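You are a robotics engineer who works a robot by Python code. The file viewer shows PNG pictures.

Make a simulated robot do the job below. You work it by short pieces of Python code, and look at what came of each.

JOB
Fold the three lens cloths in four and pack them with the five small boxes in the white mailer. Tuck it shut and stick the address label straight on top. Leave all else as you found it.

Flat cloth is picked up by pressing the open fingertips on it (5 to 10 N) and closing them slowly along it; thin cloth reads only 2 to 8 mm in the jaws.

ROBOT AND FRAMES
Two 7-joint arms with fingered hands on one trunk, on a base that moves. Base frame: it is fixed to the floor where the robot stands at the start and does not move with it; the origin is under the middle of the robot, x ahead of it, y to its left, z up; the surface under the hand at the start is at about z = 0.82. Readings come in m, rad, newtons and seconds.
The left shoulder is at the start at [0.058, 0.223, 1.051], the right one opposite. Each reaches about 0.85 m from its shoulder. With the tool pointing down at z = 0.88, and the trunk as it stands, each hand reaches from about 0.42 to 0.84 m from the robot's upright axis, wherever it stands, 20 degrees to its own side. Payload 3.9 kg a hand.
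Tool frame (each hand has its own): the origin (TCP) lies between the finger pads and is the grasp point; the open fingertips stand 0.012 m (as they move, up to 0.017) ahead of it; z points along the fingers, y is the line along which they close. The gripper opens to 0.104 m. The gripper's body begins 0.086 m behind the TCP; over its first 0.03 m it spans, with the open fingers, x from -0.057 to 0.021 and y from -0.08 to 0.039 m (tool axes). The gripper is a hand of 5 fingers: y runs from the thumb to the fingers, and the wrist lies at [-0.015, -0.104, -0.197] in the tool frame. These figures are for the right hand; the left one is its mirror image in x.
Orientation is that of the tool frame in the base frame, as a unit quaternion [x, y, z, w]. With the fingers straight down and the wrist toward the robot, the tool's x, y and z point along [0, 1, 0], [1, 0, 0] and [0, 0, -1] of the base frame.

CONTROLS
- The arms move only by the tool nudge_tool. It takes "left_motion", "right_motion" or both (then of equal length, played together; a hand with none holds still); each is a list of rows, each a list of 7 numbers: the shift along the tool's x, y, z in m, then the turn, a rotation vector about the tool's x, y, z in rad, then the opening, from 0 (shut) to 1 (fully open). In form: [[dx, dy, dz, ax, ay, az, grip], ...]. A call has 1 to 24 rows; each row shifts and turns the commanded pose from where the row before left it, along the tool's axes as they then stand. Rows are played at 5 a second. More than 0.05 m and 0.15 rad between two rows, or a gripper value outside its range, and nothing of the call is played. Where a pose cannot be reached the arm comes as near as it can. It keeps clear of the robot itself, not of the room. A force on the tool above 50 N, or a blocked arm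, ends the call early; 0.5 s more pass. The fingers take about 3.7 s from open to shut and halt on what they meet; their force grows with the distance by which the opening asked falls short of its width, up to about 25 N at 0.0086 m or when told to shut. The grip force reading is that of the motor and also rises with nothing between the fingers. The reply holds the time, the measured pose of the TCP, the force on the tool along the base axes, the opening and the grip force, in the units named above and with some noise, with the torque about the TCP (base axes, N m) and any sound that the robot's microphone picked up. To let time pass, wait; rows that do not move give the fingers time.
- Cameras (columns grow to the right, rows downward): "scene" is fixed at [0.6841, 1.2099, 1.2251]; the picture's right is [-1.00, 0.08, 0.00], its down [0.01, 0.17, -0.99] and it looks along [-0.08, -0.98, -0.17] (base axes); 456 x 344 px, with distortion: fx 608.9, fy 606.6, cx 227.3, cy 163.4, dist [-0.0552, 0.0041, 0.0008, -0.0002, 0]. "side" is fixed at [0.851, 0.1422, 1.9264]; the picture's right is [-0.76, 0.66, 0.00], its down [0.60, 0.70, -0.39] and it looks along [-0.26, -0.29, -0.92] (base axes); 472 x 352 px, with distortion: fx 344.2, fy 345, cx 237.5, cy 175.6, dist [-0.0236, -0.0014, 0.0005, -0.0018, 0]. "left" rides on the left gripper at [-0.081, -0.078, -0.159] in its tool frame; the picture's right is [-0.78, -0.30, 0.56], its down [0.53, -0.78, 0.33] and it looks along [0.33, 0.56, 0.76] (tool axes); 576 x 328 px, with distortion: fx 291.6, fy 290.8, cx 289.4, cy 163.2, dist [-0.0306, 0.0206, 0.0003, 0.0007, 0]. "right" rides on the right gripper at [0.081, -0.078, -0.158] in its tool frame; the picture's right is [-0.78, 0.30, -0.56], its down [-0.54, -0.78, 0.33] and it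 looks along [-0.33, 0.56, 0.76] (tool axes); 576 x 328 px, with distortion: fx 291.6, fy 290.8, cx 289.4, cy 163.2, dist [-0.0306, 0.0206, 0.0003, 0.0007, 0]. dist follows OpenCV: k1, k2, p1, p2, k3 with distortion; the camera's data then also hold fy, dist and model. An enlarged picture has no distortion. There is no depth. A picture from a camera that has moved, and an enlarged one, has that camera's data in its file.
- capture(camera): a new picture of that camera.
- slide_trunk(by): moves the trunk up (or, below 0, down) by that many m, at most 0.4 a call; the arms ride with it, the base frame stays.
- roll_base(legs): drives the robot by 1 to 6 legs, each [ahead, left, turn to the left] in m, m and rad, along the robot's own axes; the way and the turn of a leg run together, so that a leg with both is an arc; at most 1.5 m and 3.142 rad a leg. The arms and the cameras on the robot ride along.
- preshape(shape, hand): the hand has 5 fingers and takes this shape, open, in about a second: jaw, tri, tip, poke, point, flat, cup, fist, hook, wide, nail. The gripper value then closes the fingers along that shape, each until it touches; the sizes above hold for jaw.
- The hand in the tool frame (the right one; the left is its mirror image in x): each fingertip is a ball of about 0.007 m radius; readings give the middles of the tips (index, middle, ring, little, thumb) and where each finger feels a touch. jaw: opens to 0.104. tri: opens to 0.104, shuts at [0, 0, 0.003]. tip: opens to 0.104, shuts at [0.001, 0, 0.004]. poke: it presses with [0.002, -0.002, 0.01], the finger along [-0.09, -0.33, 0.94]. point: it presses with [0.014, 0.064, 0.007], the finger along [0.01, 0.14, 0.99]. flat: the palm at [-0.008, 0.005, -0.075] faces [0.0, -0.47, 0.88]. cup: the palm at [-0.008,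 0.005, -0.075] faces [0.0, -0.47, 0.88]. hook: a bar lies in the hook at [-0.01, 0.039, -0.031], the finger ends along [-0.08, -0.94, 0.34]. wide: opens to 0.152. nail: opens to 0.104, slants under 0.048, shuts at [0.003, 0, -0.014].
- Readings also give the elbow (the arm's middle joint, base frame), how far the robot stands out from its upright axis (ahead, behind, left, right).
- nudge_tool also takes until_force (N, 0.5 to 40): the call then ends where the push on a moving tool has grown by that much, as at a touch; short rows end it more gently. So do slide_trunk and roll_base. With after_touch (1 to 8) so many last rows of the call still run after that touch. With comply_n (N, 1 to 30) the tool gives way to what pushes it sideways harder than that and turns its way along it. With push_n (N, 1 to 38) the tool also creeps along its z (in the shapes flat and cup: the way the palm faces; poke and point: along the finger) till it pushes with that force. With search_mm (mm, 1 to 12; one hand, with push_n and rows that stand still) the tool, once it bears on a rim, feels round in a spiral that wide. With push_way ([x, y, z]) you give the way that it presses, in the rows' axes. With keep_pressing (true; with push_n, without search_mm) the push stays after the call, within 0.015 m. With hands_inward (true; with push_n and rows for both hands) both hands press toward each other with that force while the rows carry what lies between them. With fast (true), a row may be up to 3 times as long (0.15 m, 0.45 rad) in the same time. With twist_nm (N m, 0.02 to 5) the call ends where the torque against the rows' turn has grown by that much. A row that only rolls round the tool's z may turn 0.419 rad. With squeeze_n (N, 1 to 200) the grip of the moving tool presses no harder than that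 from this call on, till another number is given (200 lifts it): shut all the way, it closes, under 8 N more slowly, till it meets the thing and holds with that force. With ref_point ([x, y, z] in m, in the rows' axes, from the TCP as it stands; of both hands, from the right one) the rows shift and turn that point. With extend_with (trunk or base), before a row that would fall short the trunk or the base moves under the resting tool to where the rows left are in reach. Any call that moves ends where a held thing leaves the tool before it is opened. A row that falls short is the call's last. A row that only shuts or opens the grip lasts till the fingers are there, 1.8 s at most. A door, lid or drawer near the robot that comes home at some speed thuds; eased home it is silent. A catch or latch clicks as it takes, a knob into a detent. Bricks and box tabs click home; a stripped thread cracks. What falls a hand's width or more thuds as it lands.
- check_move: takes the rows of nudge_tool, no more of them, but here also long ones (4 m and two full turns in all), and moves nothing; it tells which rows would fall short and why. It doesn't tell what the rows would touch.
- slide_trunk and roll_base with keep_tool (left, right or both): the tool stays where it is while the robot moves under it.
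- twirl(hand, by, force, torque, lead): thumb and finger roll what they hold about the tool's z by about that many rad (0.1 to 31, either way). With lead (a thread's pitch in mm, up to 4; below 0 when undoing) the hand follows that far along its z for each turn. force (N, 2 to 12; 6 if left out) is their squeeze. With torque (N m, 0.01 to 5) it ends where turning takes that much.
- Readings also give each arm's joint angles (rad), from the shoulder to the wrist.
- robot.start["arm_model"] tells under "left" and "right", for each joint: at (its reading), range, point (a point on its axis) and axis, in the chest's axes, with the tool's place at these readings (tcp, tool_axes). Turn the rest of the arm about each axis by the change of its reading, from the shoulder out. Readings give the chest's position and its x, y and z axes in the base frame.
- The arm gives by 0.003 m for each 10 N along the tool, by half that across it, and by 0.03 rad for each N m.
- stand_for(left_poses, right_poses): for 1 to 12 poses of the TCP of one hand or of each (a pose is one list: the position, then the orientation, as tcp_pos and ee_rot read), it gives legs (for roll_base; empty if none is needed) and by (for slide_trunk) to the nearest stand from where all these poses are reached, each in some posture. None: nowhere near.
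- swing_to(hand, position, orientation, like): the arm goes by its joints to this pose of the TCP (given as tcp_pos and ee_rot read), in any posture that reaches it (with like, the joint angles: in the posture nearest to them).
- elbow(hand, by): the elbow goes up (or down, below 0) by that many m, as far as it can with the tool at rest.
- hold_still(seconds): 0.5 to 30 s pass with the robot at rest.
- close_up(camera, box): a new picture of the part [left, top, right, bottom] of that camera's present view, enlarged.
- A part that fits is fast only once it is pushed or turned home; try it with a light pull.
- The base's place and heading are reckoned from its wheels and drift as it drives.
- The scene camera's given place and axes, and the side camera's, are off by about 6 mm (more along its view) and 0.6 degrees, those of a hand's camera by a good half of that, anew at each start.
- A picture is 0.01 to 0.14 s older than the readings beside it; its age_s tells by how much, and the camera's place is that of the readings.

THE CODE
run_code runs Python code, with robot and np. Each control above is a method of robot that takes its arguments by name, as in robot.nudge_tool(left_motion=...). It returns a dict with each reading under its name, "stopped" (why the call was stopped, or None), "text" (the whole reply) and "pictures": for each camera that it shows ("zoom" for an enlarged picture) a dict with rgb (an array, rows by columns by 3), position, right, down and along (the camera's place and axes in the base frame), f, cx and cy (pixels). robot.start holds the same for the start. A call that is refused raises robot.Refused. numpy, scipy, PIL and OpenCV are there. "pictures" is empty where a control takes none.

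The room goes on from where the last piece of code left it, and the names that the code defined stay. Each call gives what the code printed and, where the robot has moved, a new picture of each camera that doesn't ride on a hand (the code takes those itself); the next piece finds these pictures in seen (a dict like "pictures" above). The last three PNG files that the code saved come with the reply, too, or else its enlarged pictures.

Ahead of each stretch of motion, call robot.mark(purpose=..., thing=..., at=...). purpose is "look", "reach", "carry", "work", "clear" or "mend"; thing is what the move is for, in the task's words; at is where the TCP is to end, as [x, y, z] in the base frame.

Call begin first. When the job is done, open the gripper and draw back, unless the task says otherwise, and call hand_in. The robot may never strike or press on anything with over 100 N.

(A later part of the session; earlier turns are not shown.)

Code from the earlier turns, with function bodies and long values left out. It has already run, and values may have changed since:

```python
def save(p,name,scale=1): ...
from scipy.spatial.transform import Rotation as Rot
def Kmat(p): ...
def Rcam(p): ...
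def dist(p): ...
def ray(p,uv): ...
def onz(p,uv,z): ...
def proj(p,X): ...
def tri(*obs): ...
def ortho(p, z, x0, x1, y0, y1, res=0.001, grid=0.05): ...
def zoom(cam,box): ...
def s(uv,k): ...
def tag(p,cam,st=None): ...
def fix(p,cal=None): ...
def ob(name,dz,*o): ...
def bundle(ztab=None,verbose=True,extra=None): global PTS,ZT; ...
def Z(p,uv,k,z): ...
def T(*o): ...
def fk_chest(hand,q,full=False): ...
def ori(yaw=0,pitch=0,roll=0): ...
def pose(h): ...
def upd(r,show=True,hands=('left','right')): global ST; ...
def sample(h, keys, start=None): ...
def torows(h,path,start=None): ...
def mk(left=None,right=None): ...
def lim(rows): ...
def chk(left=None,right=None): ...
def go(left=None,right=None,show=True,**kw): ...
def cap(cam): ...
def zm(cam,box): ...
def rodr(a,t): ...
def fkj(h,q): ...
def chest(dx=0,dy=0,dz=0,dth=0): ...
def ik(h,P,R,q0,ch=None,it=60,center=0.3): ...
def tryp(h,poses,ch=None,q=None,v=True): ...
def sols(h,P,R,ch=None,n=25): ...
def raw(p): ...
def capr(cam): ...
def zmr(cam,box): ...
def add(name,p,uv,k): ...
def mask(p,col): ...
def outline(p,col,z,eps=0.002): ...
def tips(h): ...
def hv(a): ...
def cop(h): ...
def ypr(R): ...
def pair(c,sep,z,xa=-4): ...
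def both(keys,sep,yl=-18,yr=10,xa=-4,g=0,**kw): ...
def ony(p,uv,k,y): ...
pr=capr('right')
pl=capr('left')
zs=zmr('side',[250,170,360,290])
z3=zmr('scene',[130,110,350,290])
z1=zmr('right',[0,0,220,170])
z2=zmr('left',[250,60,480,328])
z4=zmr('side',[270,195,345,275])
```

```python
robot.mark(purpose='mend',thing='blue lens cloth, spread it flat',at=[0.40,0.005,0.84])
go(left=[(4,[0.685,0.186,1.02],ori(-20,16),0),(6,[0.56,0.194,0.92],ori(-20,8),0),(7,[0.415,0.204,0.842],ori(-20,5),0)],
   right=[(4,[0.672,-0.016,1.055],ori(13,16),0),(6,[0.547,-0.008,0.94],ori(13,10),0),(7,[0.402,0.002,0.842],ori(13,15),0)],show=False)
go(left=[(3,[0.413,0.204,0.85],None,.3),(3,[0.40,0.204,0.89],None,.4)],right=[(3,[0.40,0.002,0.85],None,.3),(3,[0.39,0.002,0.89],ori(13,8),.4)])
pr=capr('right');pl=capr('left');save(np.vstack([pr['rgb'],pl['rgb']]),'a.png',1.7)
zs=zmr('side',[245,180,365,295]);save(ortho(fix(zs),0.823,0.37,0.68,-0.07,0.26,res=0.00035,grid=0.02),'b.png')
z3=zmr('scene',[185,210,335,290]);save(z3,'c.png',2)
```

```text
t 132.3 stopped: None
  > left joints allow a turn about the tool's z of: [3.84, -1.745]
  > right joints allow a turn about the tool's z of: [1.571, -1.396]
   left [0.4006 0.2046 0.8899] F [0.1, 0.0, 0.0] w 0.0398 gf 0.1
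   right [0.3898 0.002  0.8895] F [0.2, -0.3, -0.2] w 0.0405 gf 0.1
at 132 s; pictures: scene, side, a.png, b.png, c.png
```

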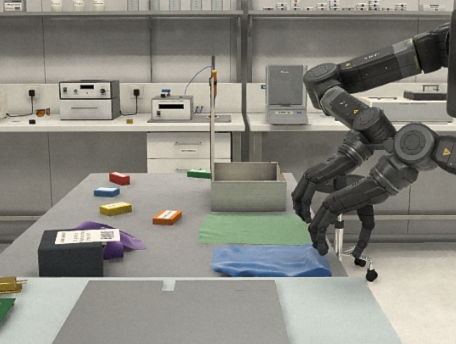

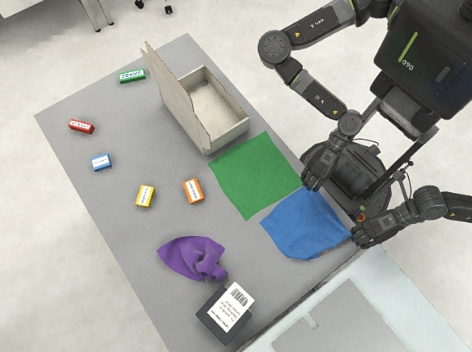

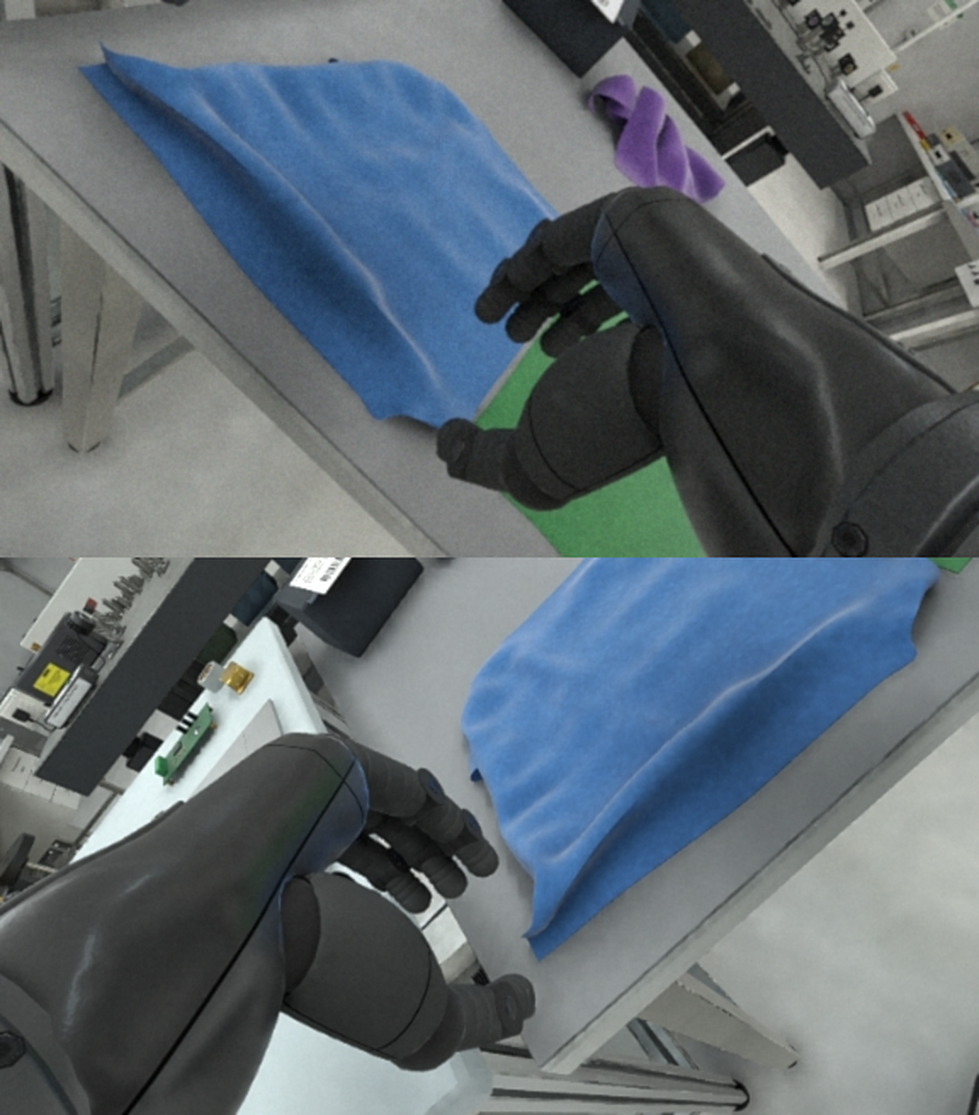

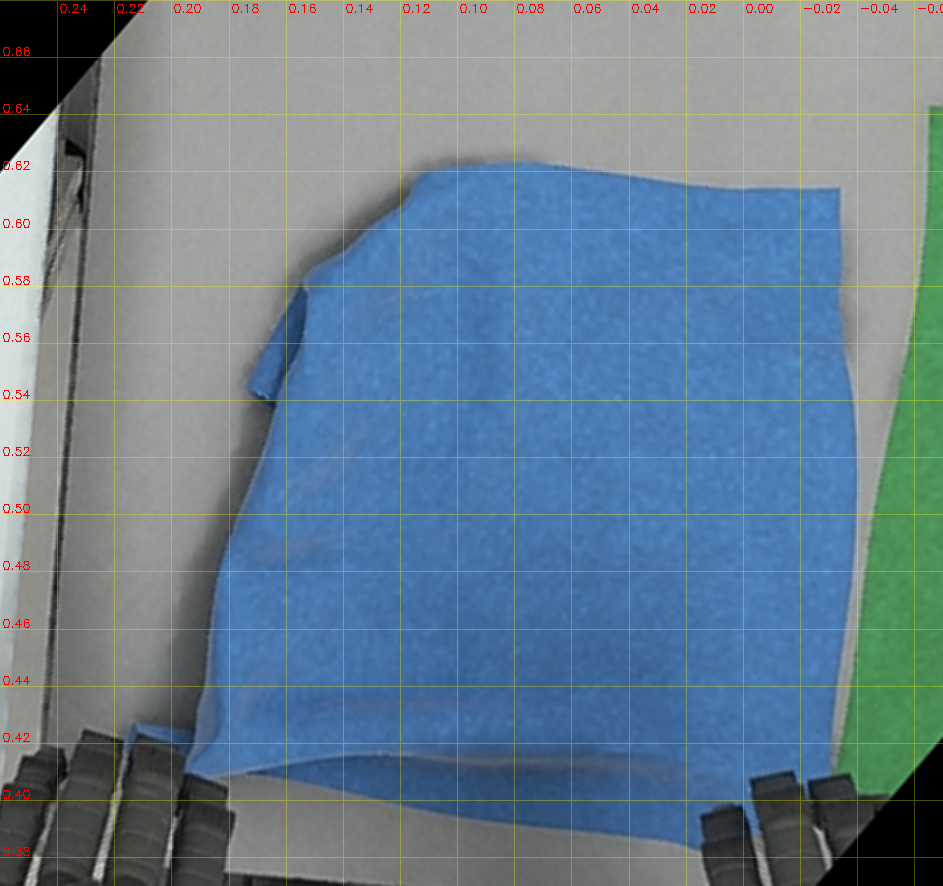

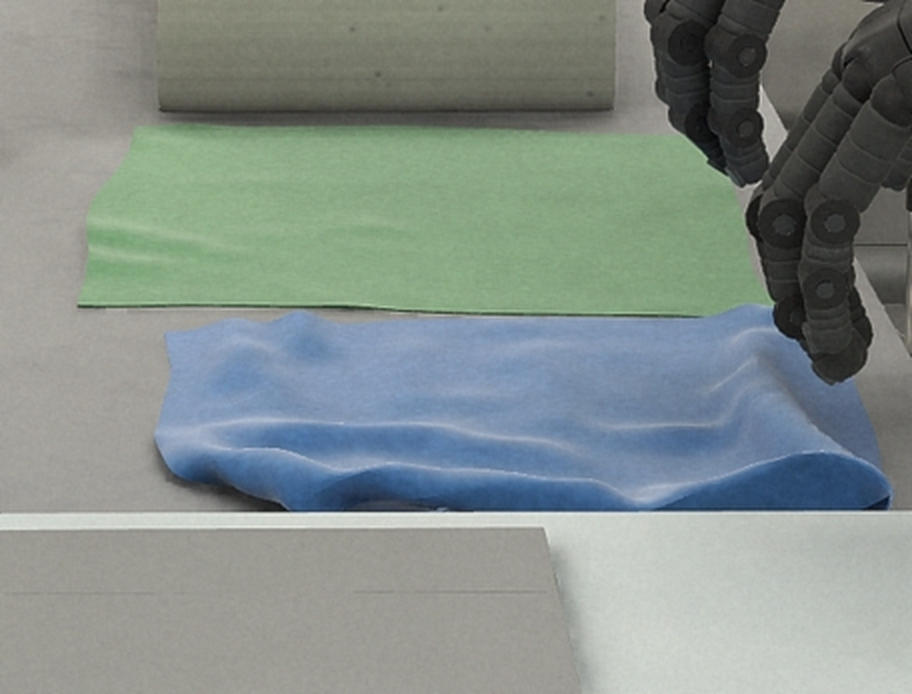

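```python
robot.mark(purpose='reach',thing='blue lens cloth, middle line',at=[0.493,-0.003,0.833])
RL,RR=ori(-23,0.4),ori(20,0.4)
go(left=[(5,[0.49,0.158,0.872],RL,.45),(3,[0.495,0.152,0.8365],None,.45)],right=[(5,[0.488,-0.004,0.872],RR,.45),(3,[0.493,-0.004,0.8365],None,.45)],show=False)
go(left=[(4,None,None,.45)],right=[(4,None,None,.45)],push_n=9)
for h in('left','right'): print(cop(h),ypr(pose(h)[1]))
pr=capr('right');pl=capr('left');save(np.vstack([pr['rgb'],pl['rgb']]),'a.png',1.7)
```

```text
t 135.8 stopped: None
  > right_touch: [-, -, -, -, [0.0032, -0.0352, 0.0125]]
  > left joints allow a turn about the tool's z of: [2.443, -2.269]
  > right joints allow a turn about the tool's z of: [2.094, -0.524]
   left [0.4958 0.1514 0.8335] F [0.4, 0.9, 9.2] w 0.0466 gf 0.0
   right [ 0.4938 -0.0036  0.8321] F [-0.4, -0.7, 10.5] w 0.047 gf 0.1
   off target left [ 0.0006  0.0001 -0.0024] 0.012
   off target right [ 0.0014  0.0007 -0.0031] 0.0
[0.0046 0.0138 0.0122] [-23.26   0.57   0.45]
[ 0.0067 -0.0215  0.0119] [20.36  0.35  0.1 ]
at 136 s; pictures: scene, side, a.png
```

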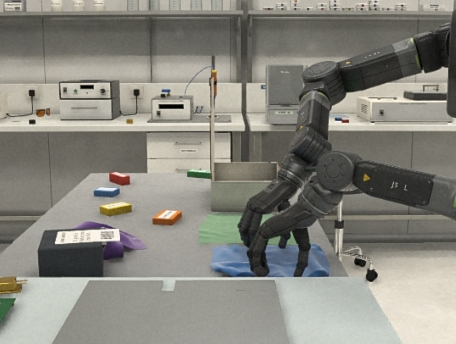

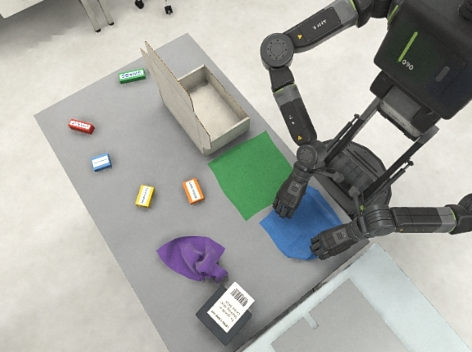

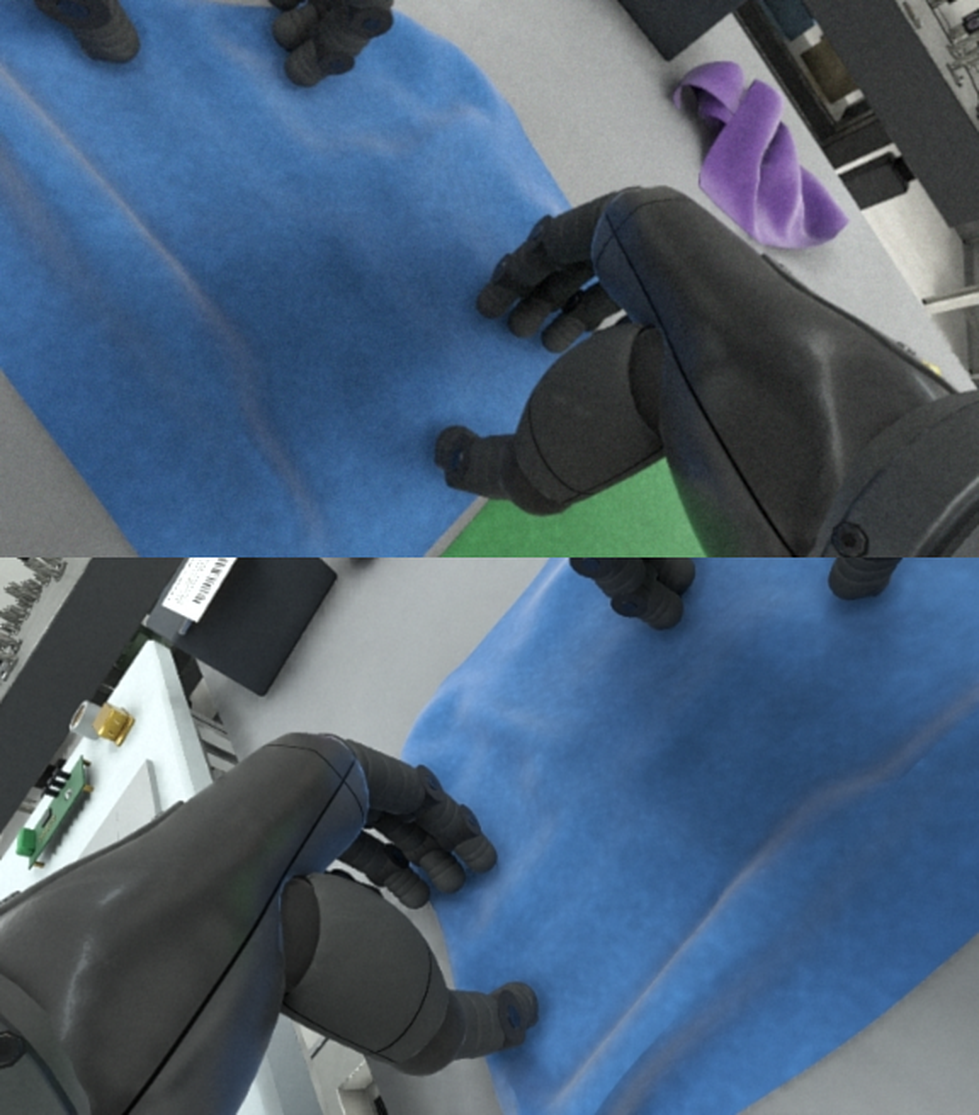

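```python
robot.mark(purpose='work',thing='blue lens cloth, first fold',at=[0.494,-0.002,0.832])
pL,_=pose('left');pR,_=pose('right')
go(left=[(1,pL,ori(-23,0.9,0.4),.43),(6,pL+[0,-0.002,0],ori(-23,2,0.3),.14),(3,None,ori(-23,3.5),0),(2,None,None,0)],
   right=[(1,pR,ori(20.3,0.2),.43),(6,pR+[0,0.002,0],ori(20.3,1.6),.14),(3,None,ori(20.3,3.5),0),(2,None,None,0)],push_n=8,squeeze_n=14)
z1=zmr('left',[230,150,370,290]);z2=zmr('right',[206,150,346,290]);save(np.hstack([z1['rgb'][:,100:480],z2['rgb'][:,100:480]]),'a.png',1.6)
pr=capr('right');pl=capr('left');save(np.vstack([pr['rgb'],pl['rgb']]),'b.png',1.7)
```

```text
t 138.8 stopped: None
  > right_touch: [[0.0097, 0.0107, 0.0111], -, -, -, -]
  > left joints allow a turn about the tool's z of: [2.967, -2.269]
  > right joints allow a turn about the tool's z of: [2.094, -0.698]
   left [0.4962 0.148  0.8321] F [0.2, -1.4, 10.3] w 0.0116 gf 13.7
   right [ 0.4939 -0.001   0.8306] F [0.3, 0.1, 7.6] w 0.0111 gf 14.2
   off target left [ 0.0004 -0.0014 -0.0014] 0.006
at 139 s; pictures: scene, side, a.png, b.png
```

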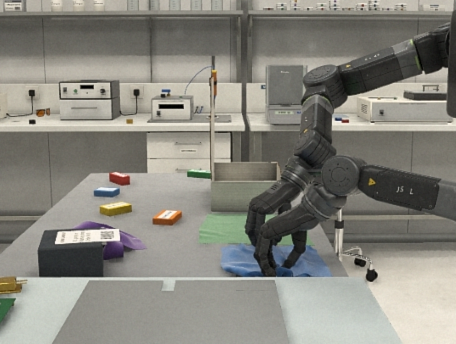

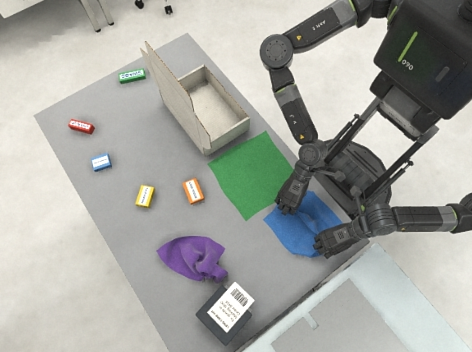

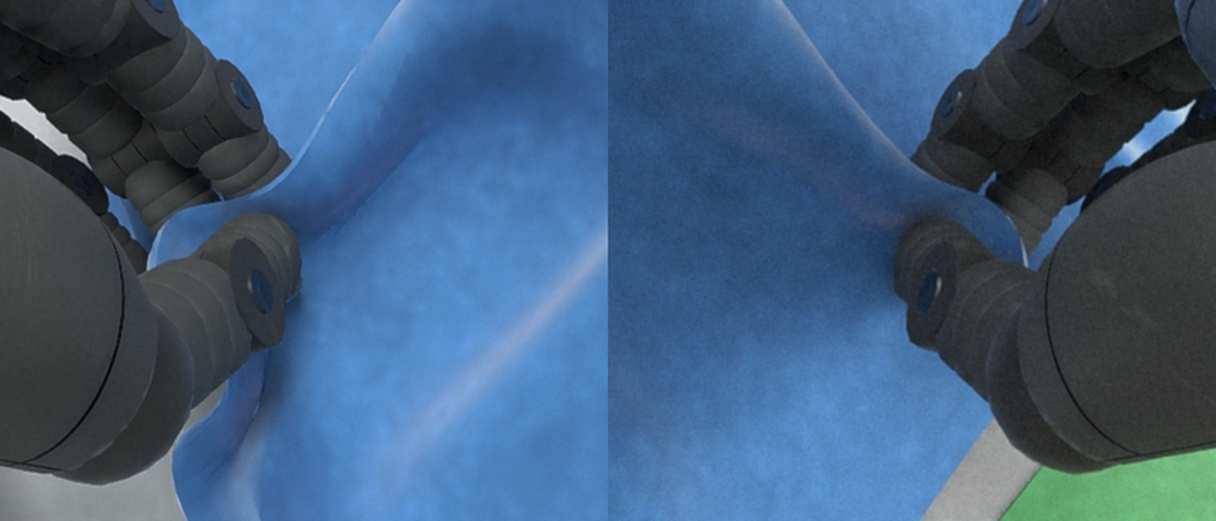

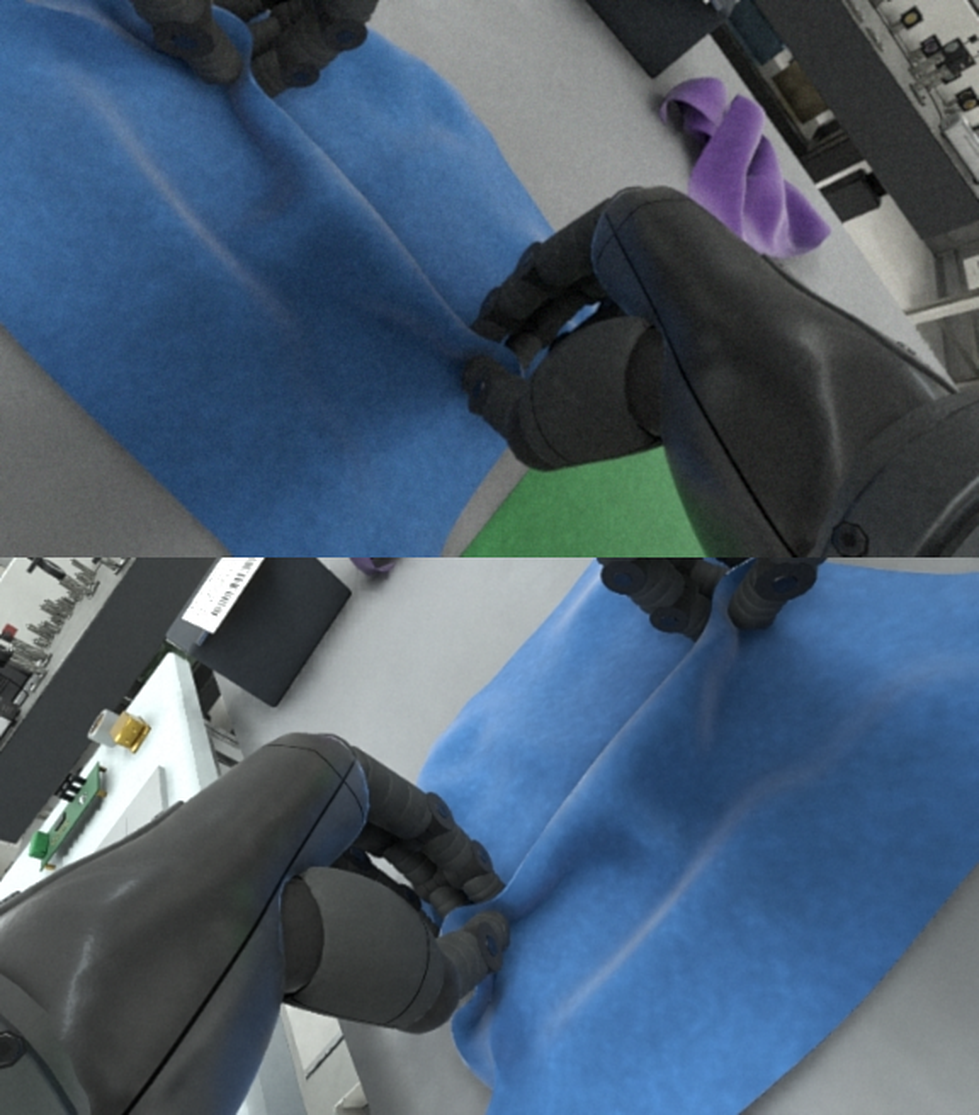

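```python
both([(3,(0.497,0.078),0.875,5)],0.155,yl=-22,yr=19,xa=-1,show=False)
both([(5,(0.55,0.093),0.968,12)],0.172,yl=-18,yr=14,xa=-2)
pr=capr('right');pl=capr('left');save(np.vstack([pr['rgb'],pl['rgb']]),'a.png',1.7)
zs=zmr('side',[260,180,350,280]);save(zs,'b.png',2)
z3=zmr('scene',[190,180,320,290]);save(z3,'c.png',2.2)
```

```text
t 141.5 stopped: None
  > left joints allow a turn about the tool's z of: [3.142, -2.094]
  > right joints allow a turn about the tool's z of: [2.443, -0.698]
   left [0.5518 0.1768 0.9683] F [-0.6, -7.0, -0.3] w 0.0048 gf 14.3
   right [0.5464 0.0089 0.9684] F [0.0, 6.6, 0.3] w 0.005 gf 14.1
   off target left [-0.0012 -0.0021  0.0003] 0.007
at 142 s; pictures: scene, side, a.png, b.png, c.png
```

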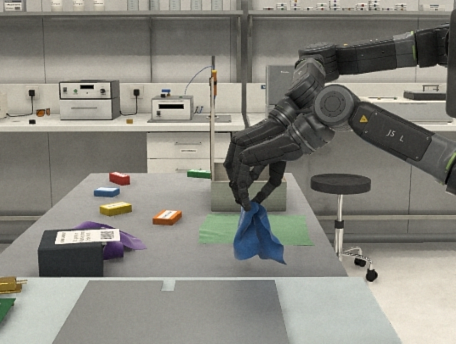

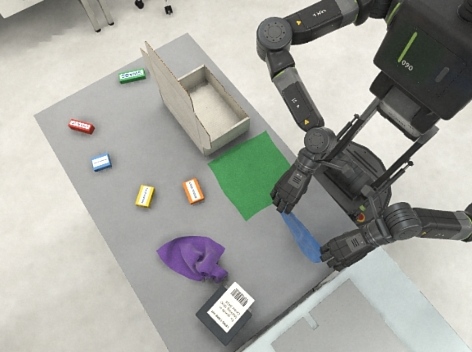

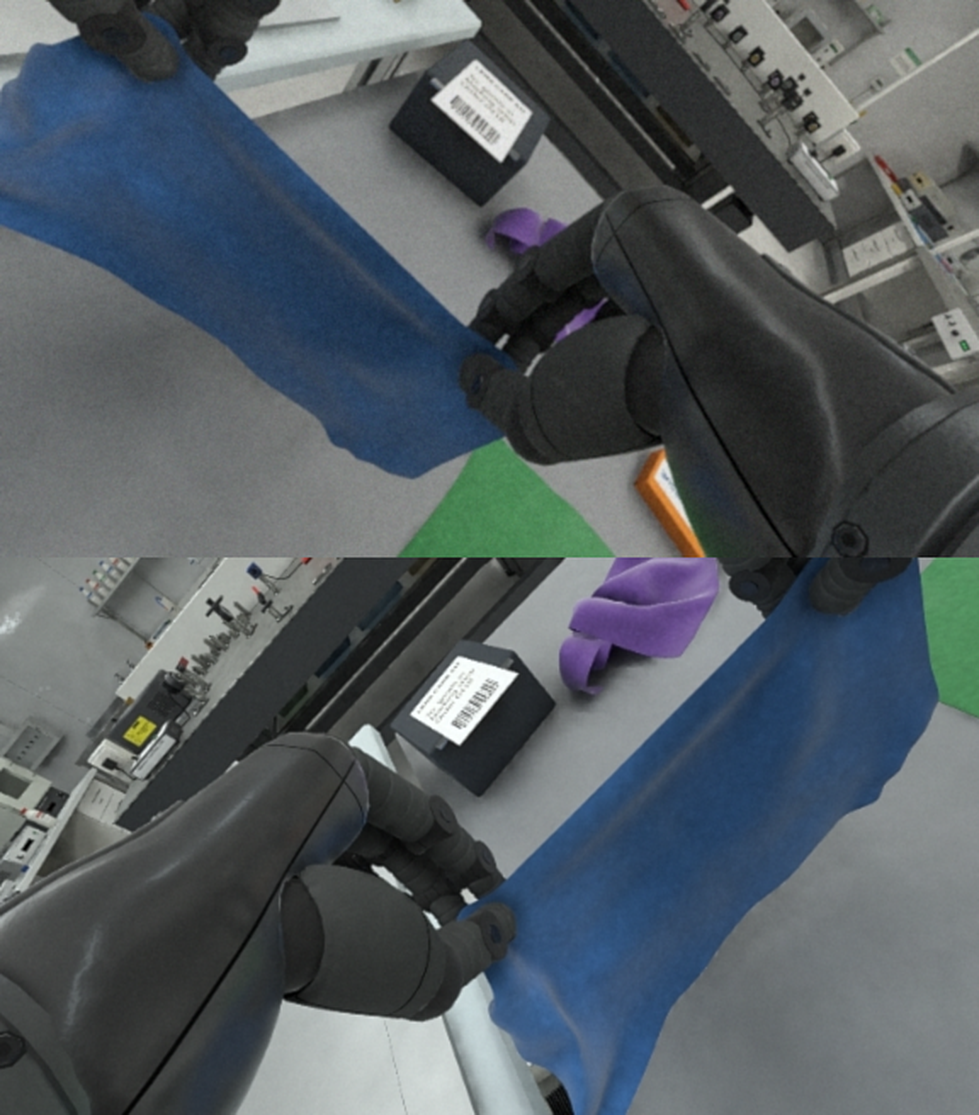

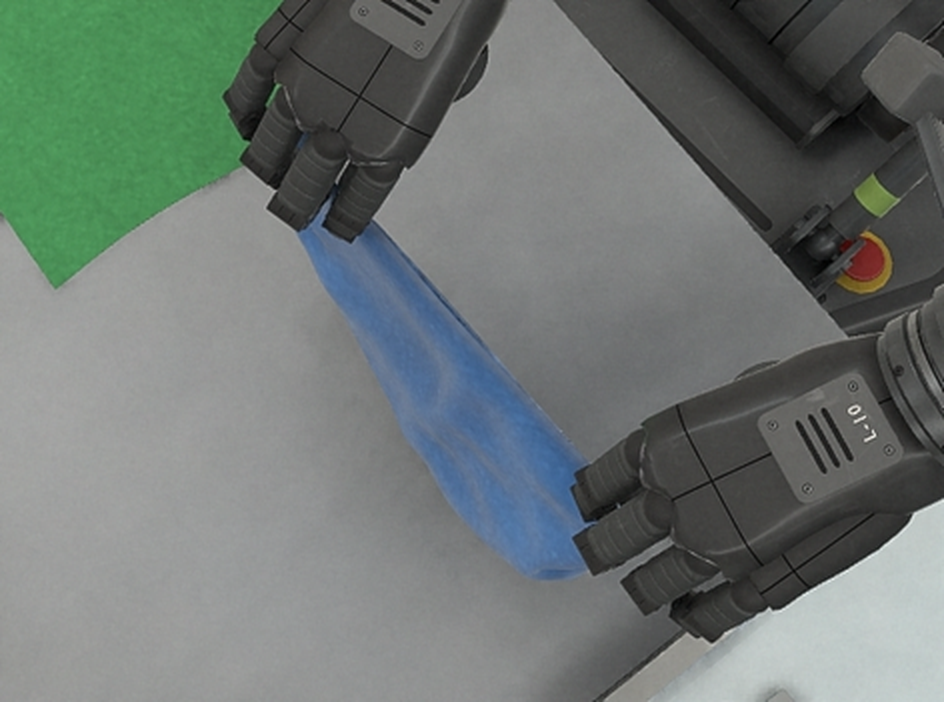

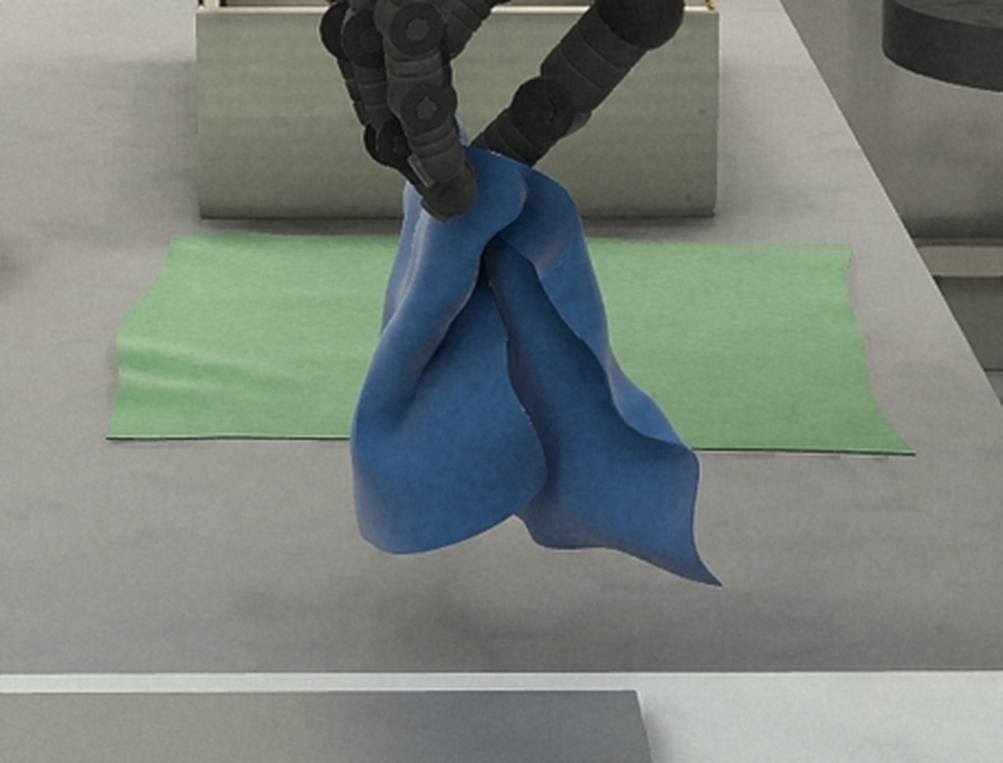

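```python
both([(2,(0.55,0.093),0.968,12)],0.160,yl=-20,yr=17,xa=-2)
z3=zmr('scene',[215,190,305,275]);save(z3,'a.png',2.2)
z1=zmr('right',[120,170,340,328]);z2=zmr('left',[230,180,450,328]);save(np.vstack([z1['rgb'],z2['rgb']]),'b.png',1.6)
pr=capr('right');pl=capr('left');save(np.vstack([pr['rgb'],pl['rgb']]),'c.png',1.7)
```

```text
t 143.6 stopped: None
  > left joints allow a turn about the tool's z of: [3.142, -2.094]
  > right joints allow a turn about the tool's z of: [2.443, -0.698]
   left [0.5537 0.1756 0.9677] F [-0.4, -1.1, 0.0] w 0.0049 gf 14.1
   right [0.5472 0.0108 0.9675] F [-0.1, 0.8, 0.1] w 0.005 gf 14.0
   off target left [ 0.0009  0.0026 -0.0003] 0.006
   off target right [-0.     -0.0022 -0.0005] 0.004
at 144 s; pictures: scene, side, a.png, b.png, c.png
```

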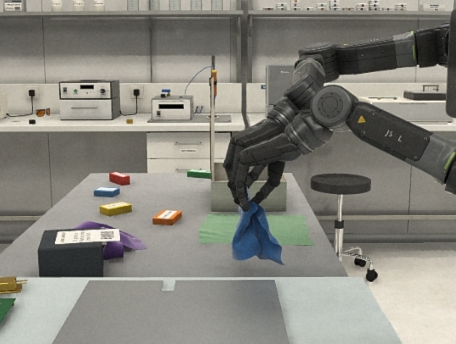

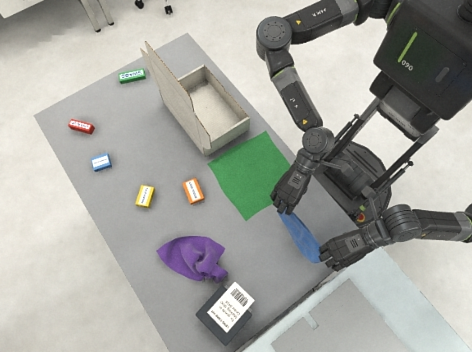

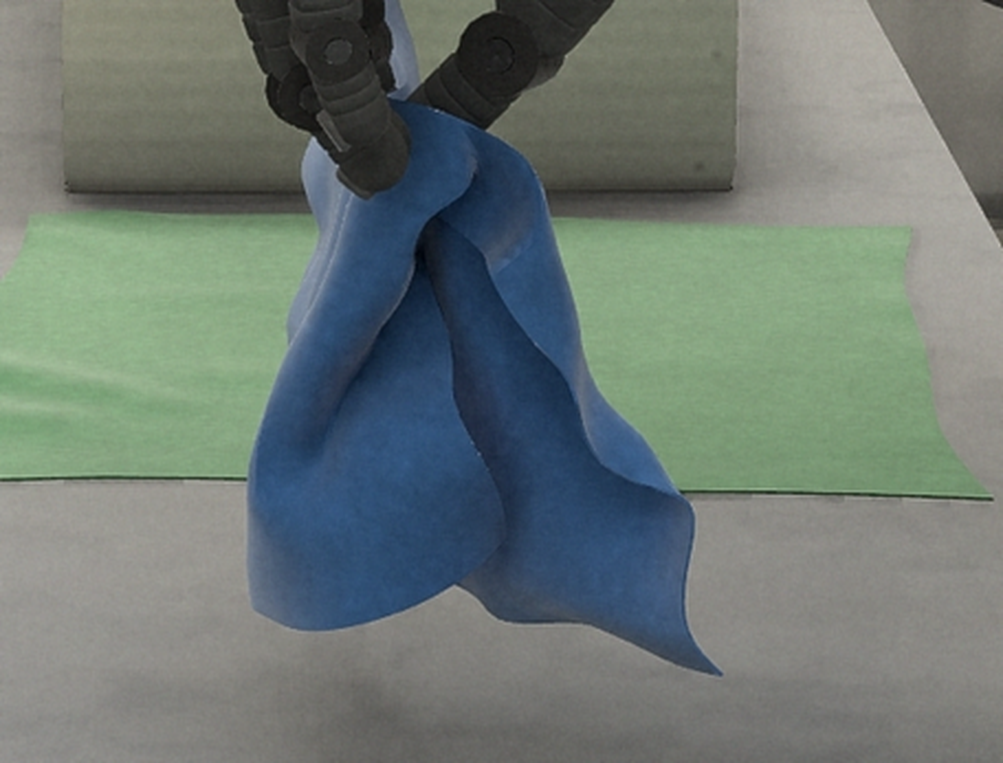

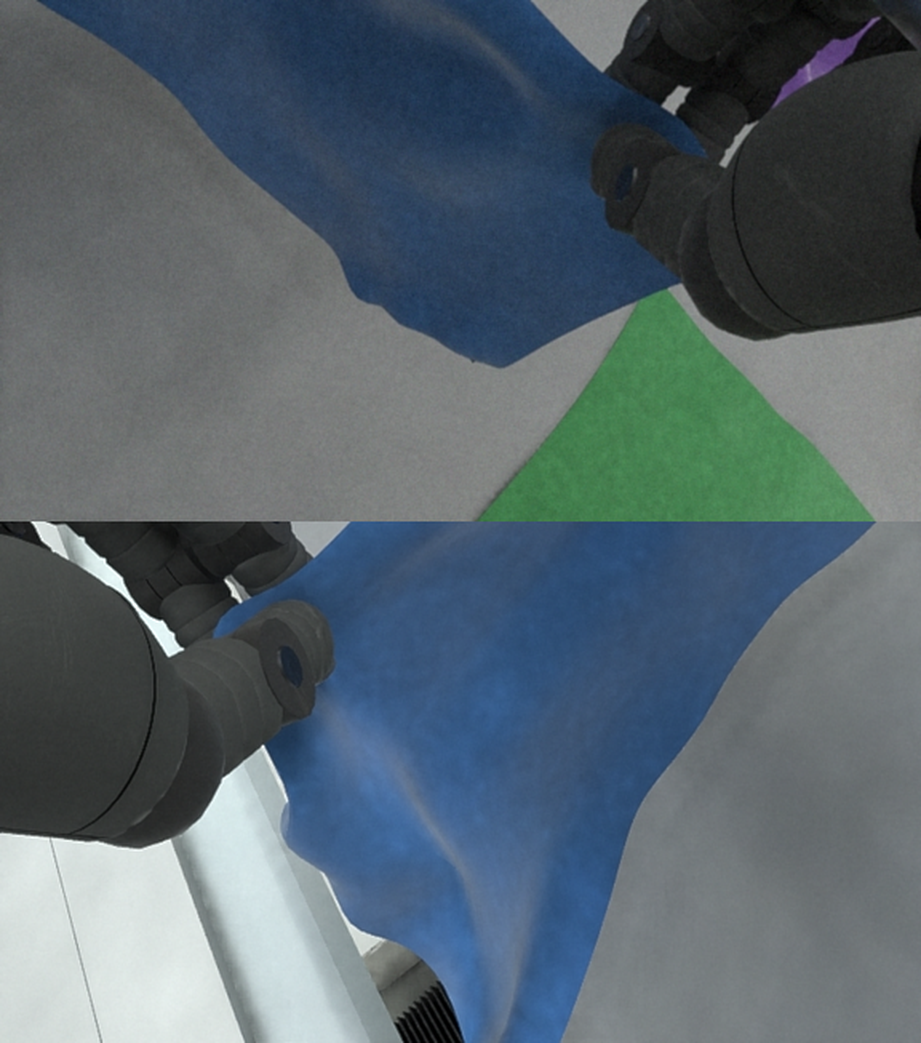

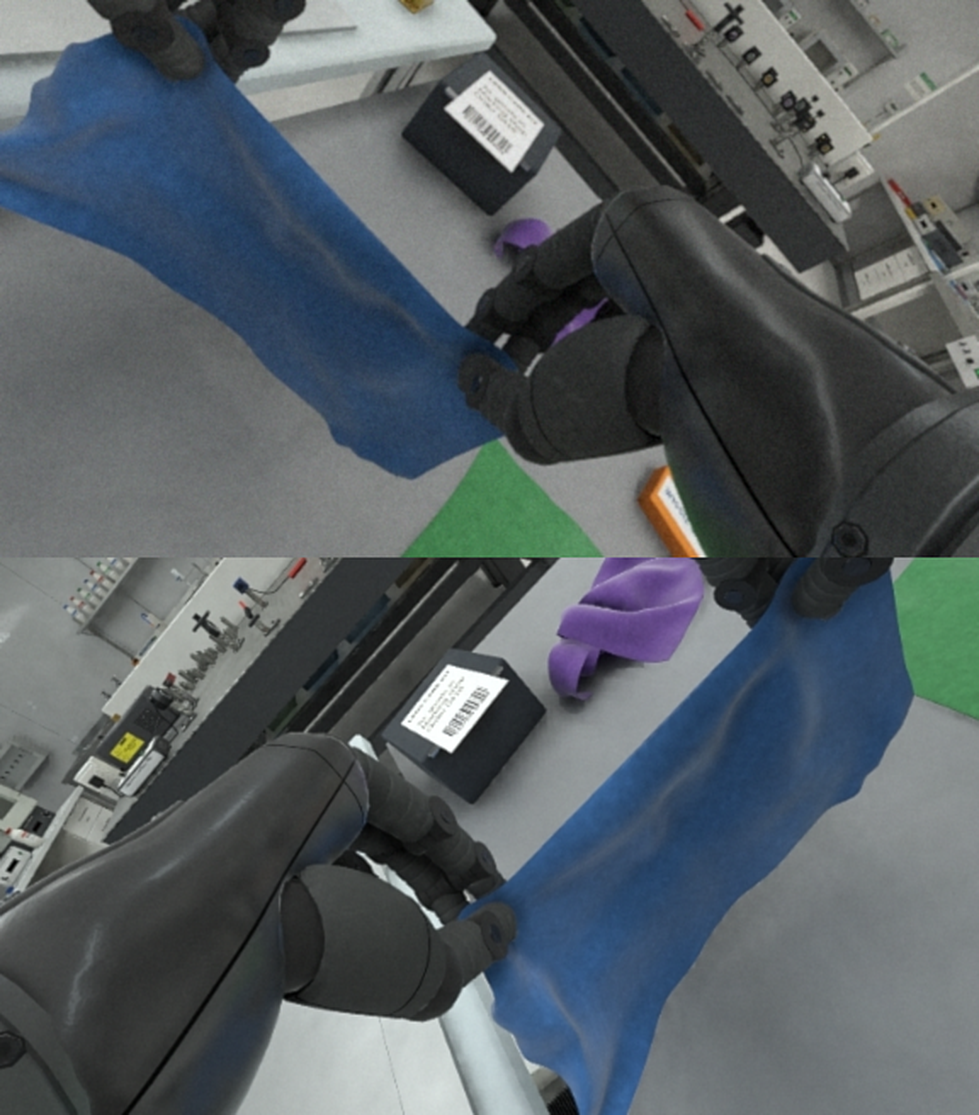

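```python
robot.mark(purpose='mend',thing='blue lens cloth, shake the corners out',at=[0.55,0.013,0.99])
both([(1,(0.55,0.093),1.0,12)],0.153,yl=-21,yr=18,xa=-2,show=False)
both([(1,(0.60,0.093),1.11,22),(1,(0.53,0.093),0.99,4),(1,(0.60,0.093),1.11,22),(1,(0.53,0.093),0.99,4),(1,(0.60,0.093),1.11,22),(1,(0.55,0.093),0.985,12),(2,(0.55,0.093),0.985,12)],0.155,yl=-21,yr=18,xa=-2,fast=True)
z3=zmr('scene',[210,180,310,275]);save(z3,'a.png',2.2)
pr=capr('right');pl=capr('left');save(np.vstack([pr['rgb'],pl['rgb']]),'c.png',1.7)
```

```text
t 146.8 stopped: None
  > left joints allow a turn about the tool's z of: [3.142, -1.92]
  > right joints allow a turn about the tool's z of: [2.443, -0.698]
   left [0.5528 0.1702 0.9851] F [-0.2, -0.1, -0.1] w 0.0049 gf 13.7
   right [0.5474 0.0156 0.9856] F [-0.1, 0.0, -0.1] w 0.005 gf 14.2
at 147 s; pictures: scene, side, a.png, c.png
```

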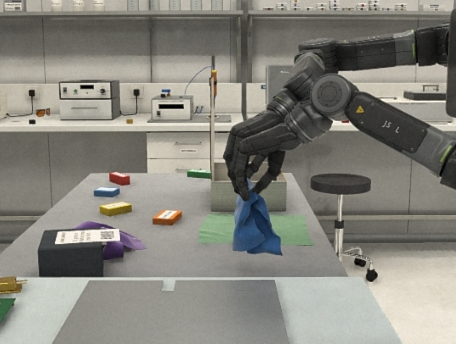

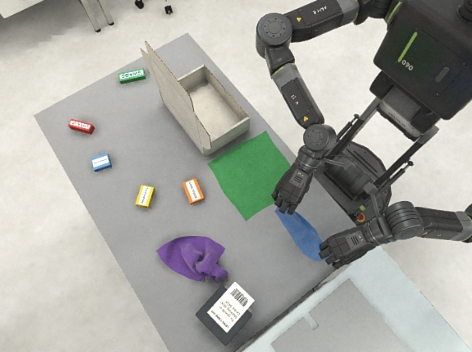

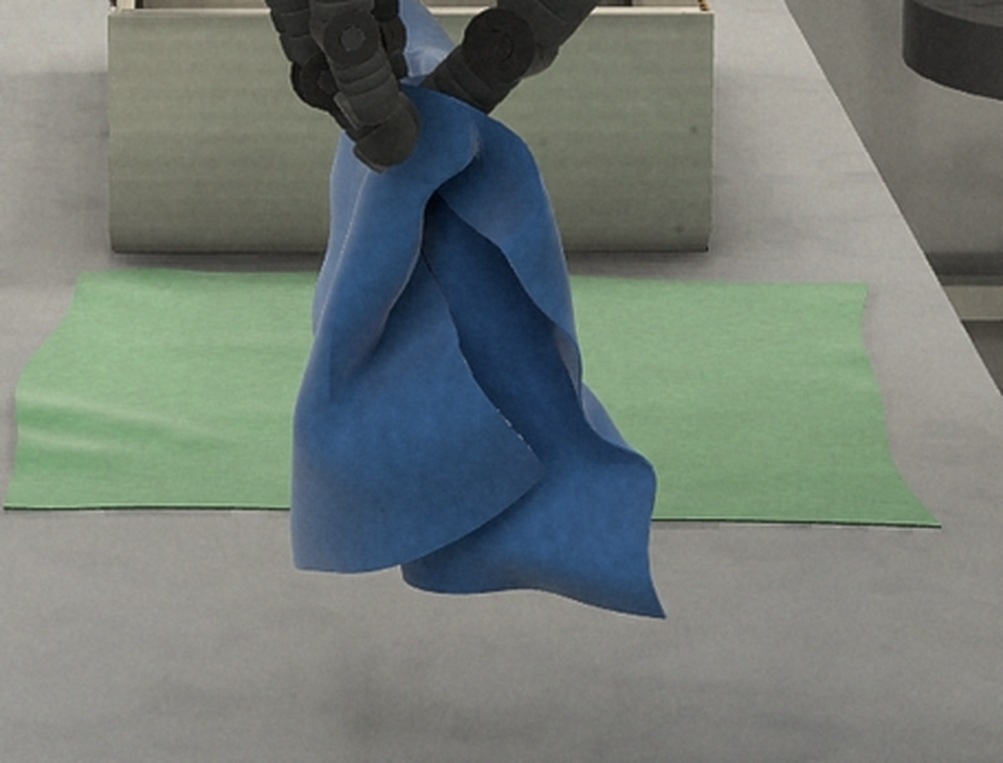

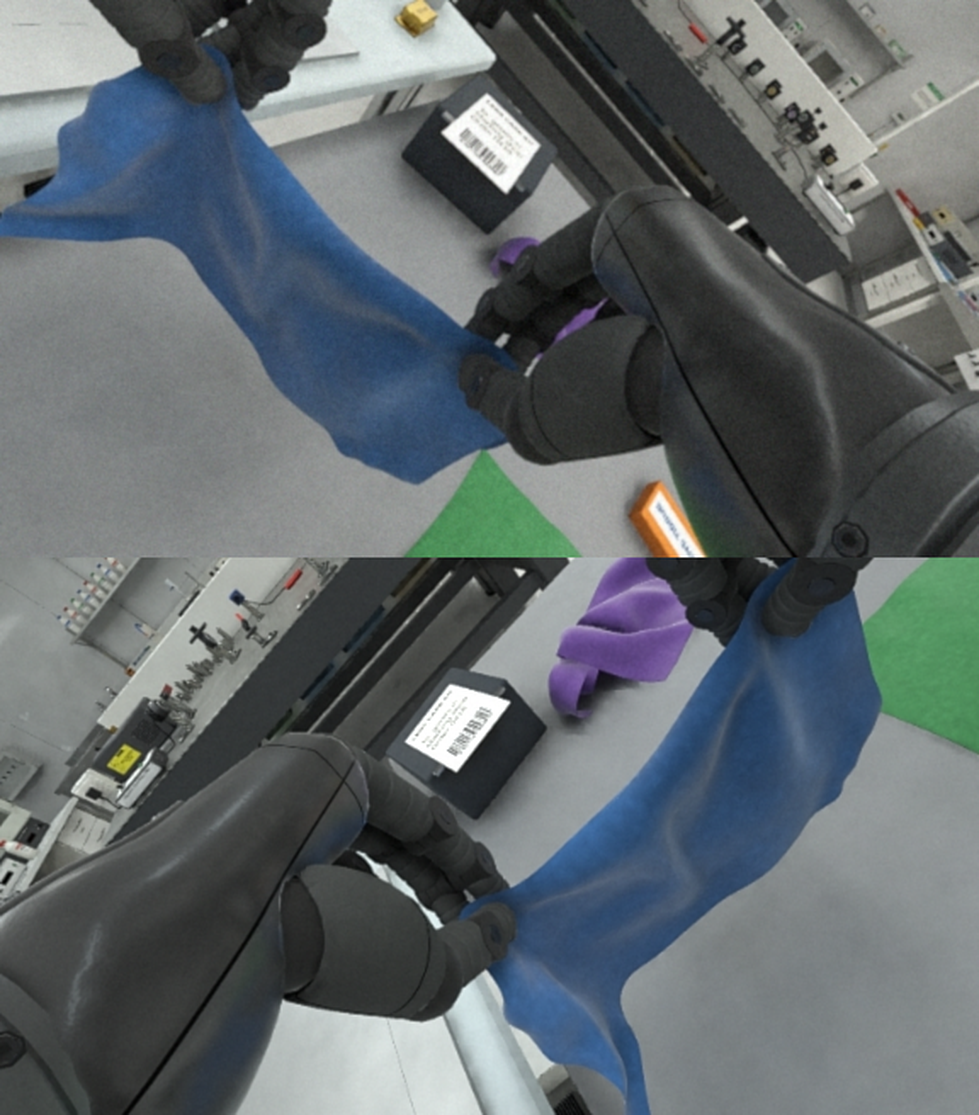

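```python
def tilted(c,sep,ang,yl,yr,pt,xa=-2):
    Rt=Rot.from_rotvec(hv(xa)*np.radians(-ang)).as_matrix(); c=np.array(c); d=Rt@hv(xa+90)*sep/2
    return (c+d,Rt@ori(yl,pt)),(c-d,Rt@ori(yr,pt))
L=[];Rr=[]
for n,c,a in [(4,(0.55,0.1,1.04),28),(4,(0.55,0.11,1.085),56)]:
    l,r_=tilted(c,0.158,a,-21,18,12);L.append((n,l[0],l[1],0));Rr.append((n,r_[0],r_[1],0))
print(L[-1][1],Rr[-1][1])
r=chk(left=L,right=Rr)
if 'every row' in r['text']:
    robot.mark(purpose='mend',thing='blue lens cloth, tilt it to open the curled end',at=list(Rr[-1][1]))
    go(left=L,right=Rr)
    z3=zmr('scene',[190,110,320,260]);save(z3,'a.png',2.2)
    pr=capr('right');pl=capr('left');save(np.vstack([pr['rgb'],pl['rgb']]),'c.png',1.7)
```

```text
[0.5515 0.1541 1.0195] [0.5485 0.0659 1.1505]
  rows left 8 max step 0.007 turn 0.123
  rows right 8 max step 0.025 turn 0.124
every row is in reach
left fingertips at the last pose, as now bent (base frame): [[0.56, 0.147, 1.027], [0.562, 0.158, 1.013], [0.565, 0.168, 1.0], [0.569, 0.186, 0.995], [0.548, 0.152, 1.022]]
right fingertips at the last pose, as now bent (base frame): [[0.557, 0.07, 1.14], [0.561, 0.062, 1.155], [0.561, 0.054, 1.17], [0.566, 0.055, 1.19], [0.545, 0.067, 1.148]]
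t 151.6 stopped: None
  > left joints allow a turn about the tool's z of: [1.92, -3.491]
  > right joints allow a turn about the tool's z of: [0.524, -0.873]
   left [0.5509 0.1543 1.02  ] F [-0.2, 0.4, 0.0] w 0.0048 gf 14.5
   right [0.5486 0.0669 1.1498] F [-0.5, -0.8, -0.2] w 0.005 gf 13.9
at 152 s; pictures: scene, side, a.png, c.png
```

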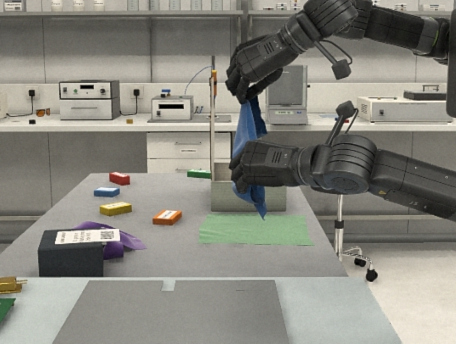

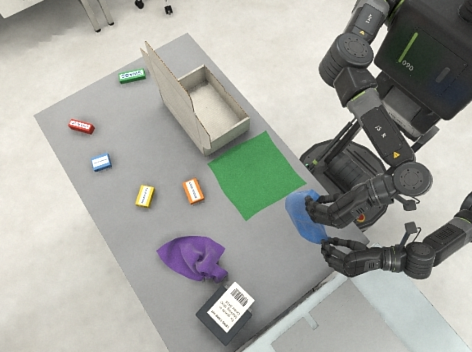

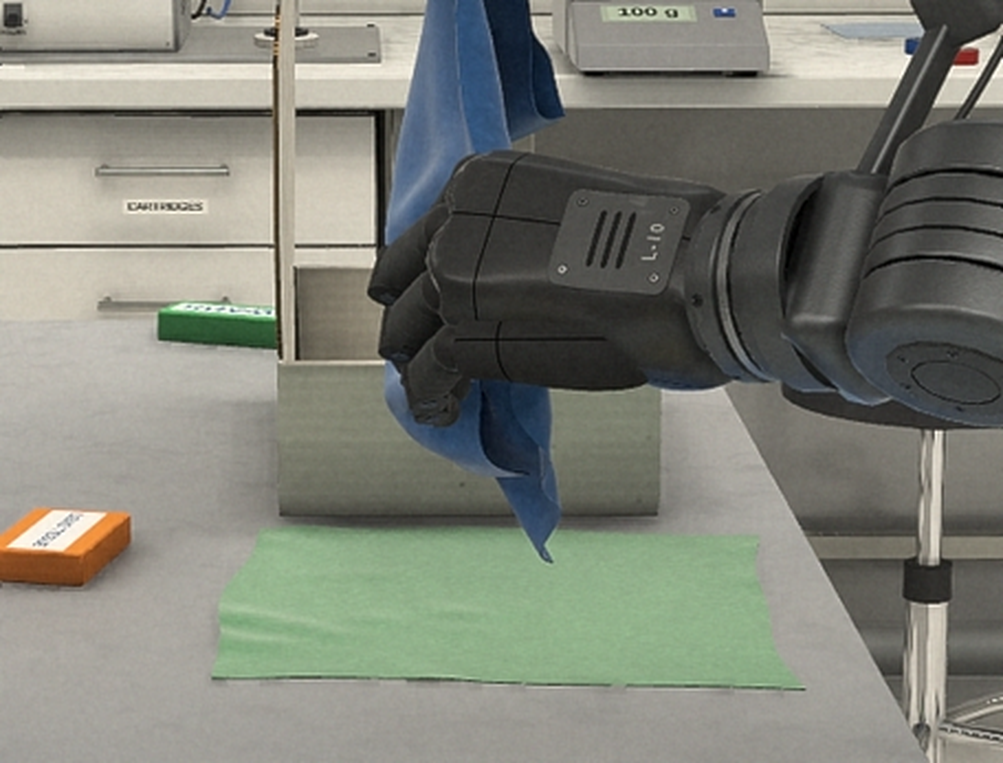

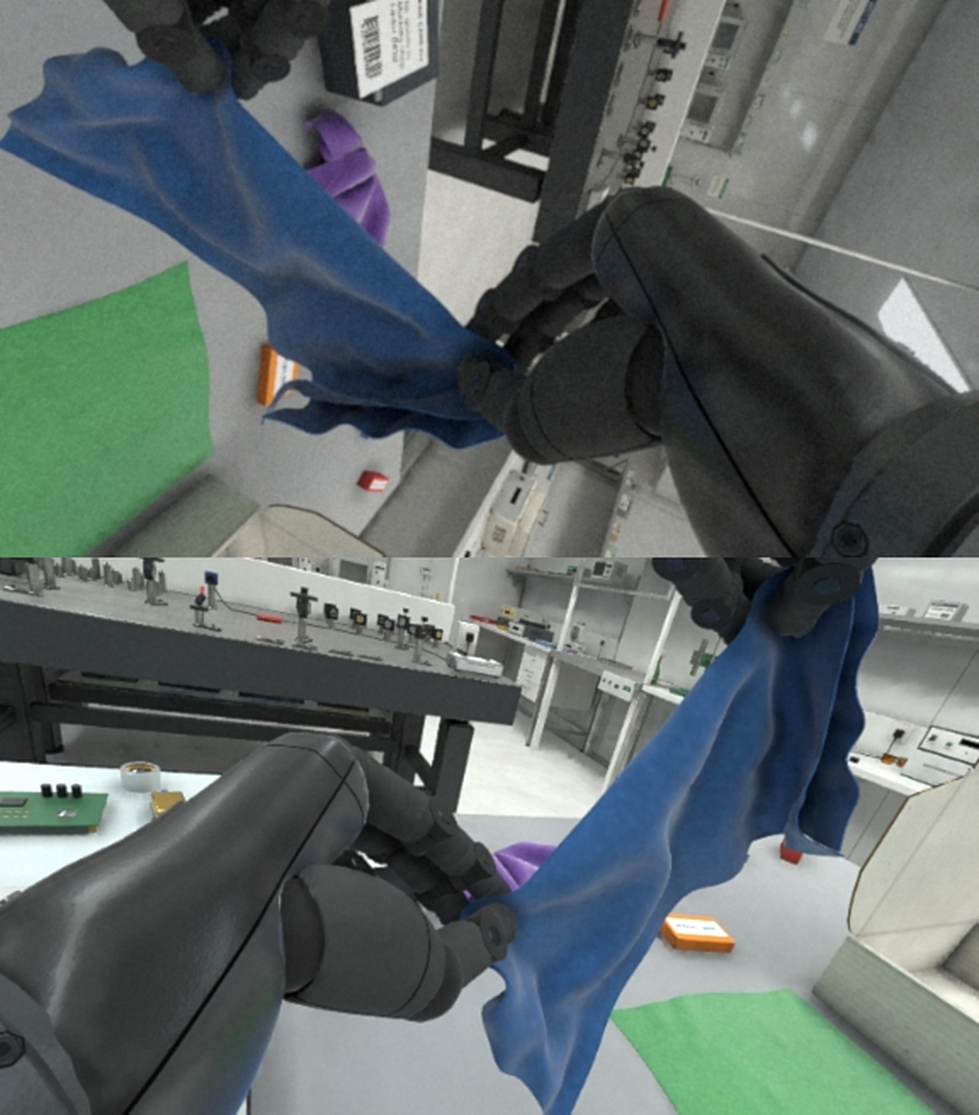

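```python
z1=zmr('left',[400,90,540,210]);z2=zmr('right',[130,170,310,290]);save(np.vstack([z1['rgb'],z2['rgb']]),'a.png',1.6)
z3=zmr('scene',[228,175,288,228]);save(z3,'b.png',2)
zs=zmr('side',[275,180,345,255]);save(zs,'c.png',2)
```

```text
at 152 s; pictures: a.png, b.png, c.png
```

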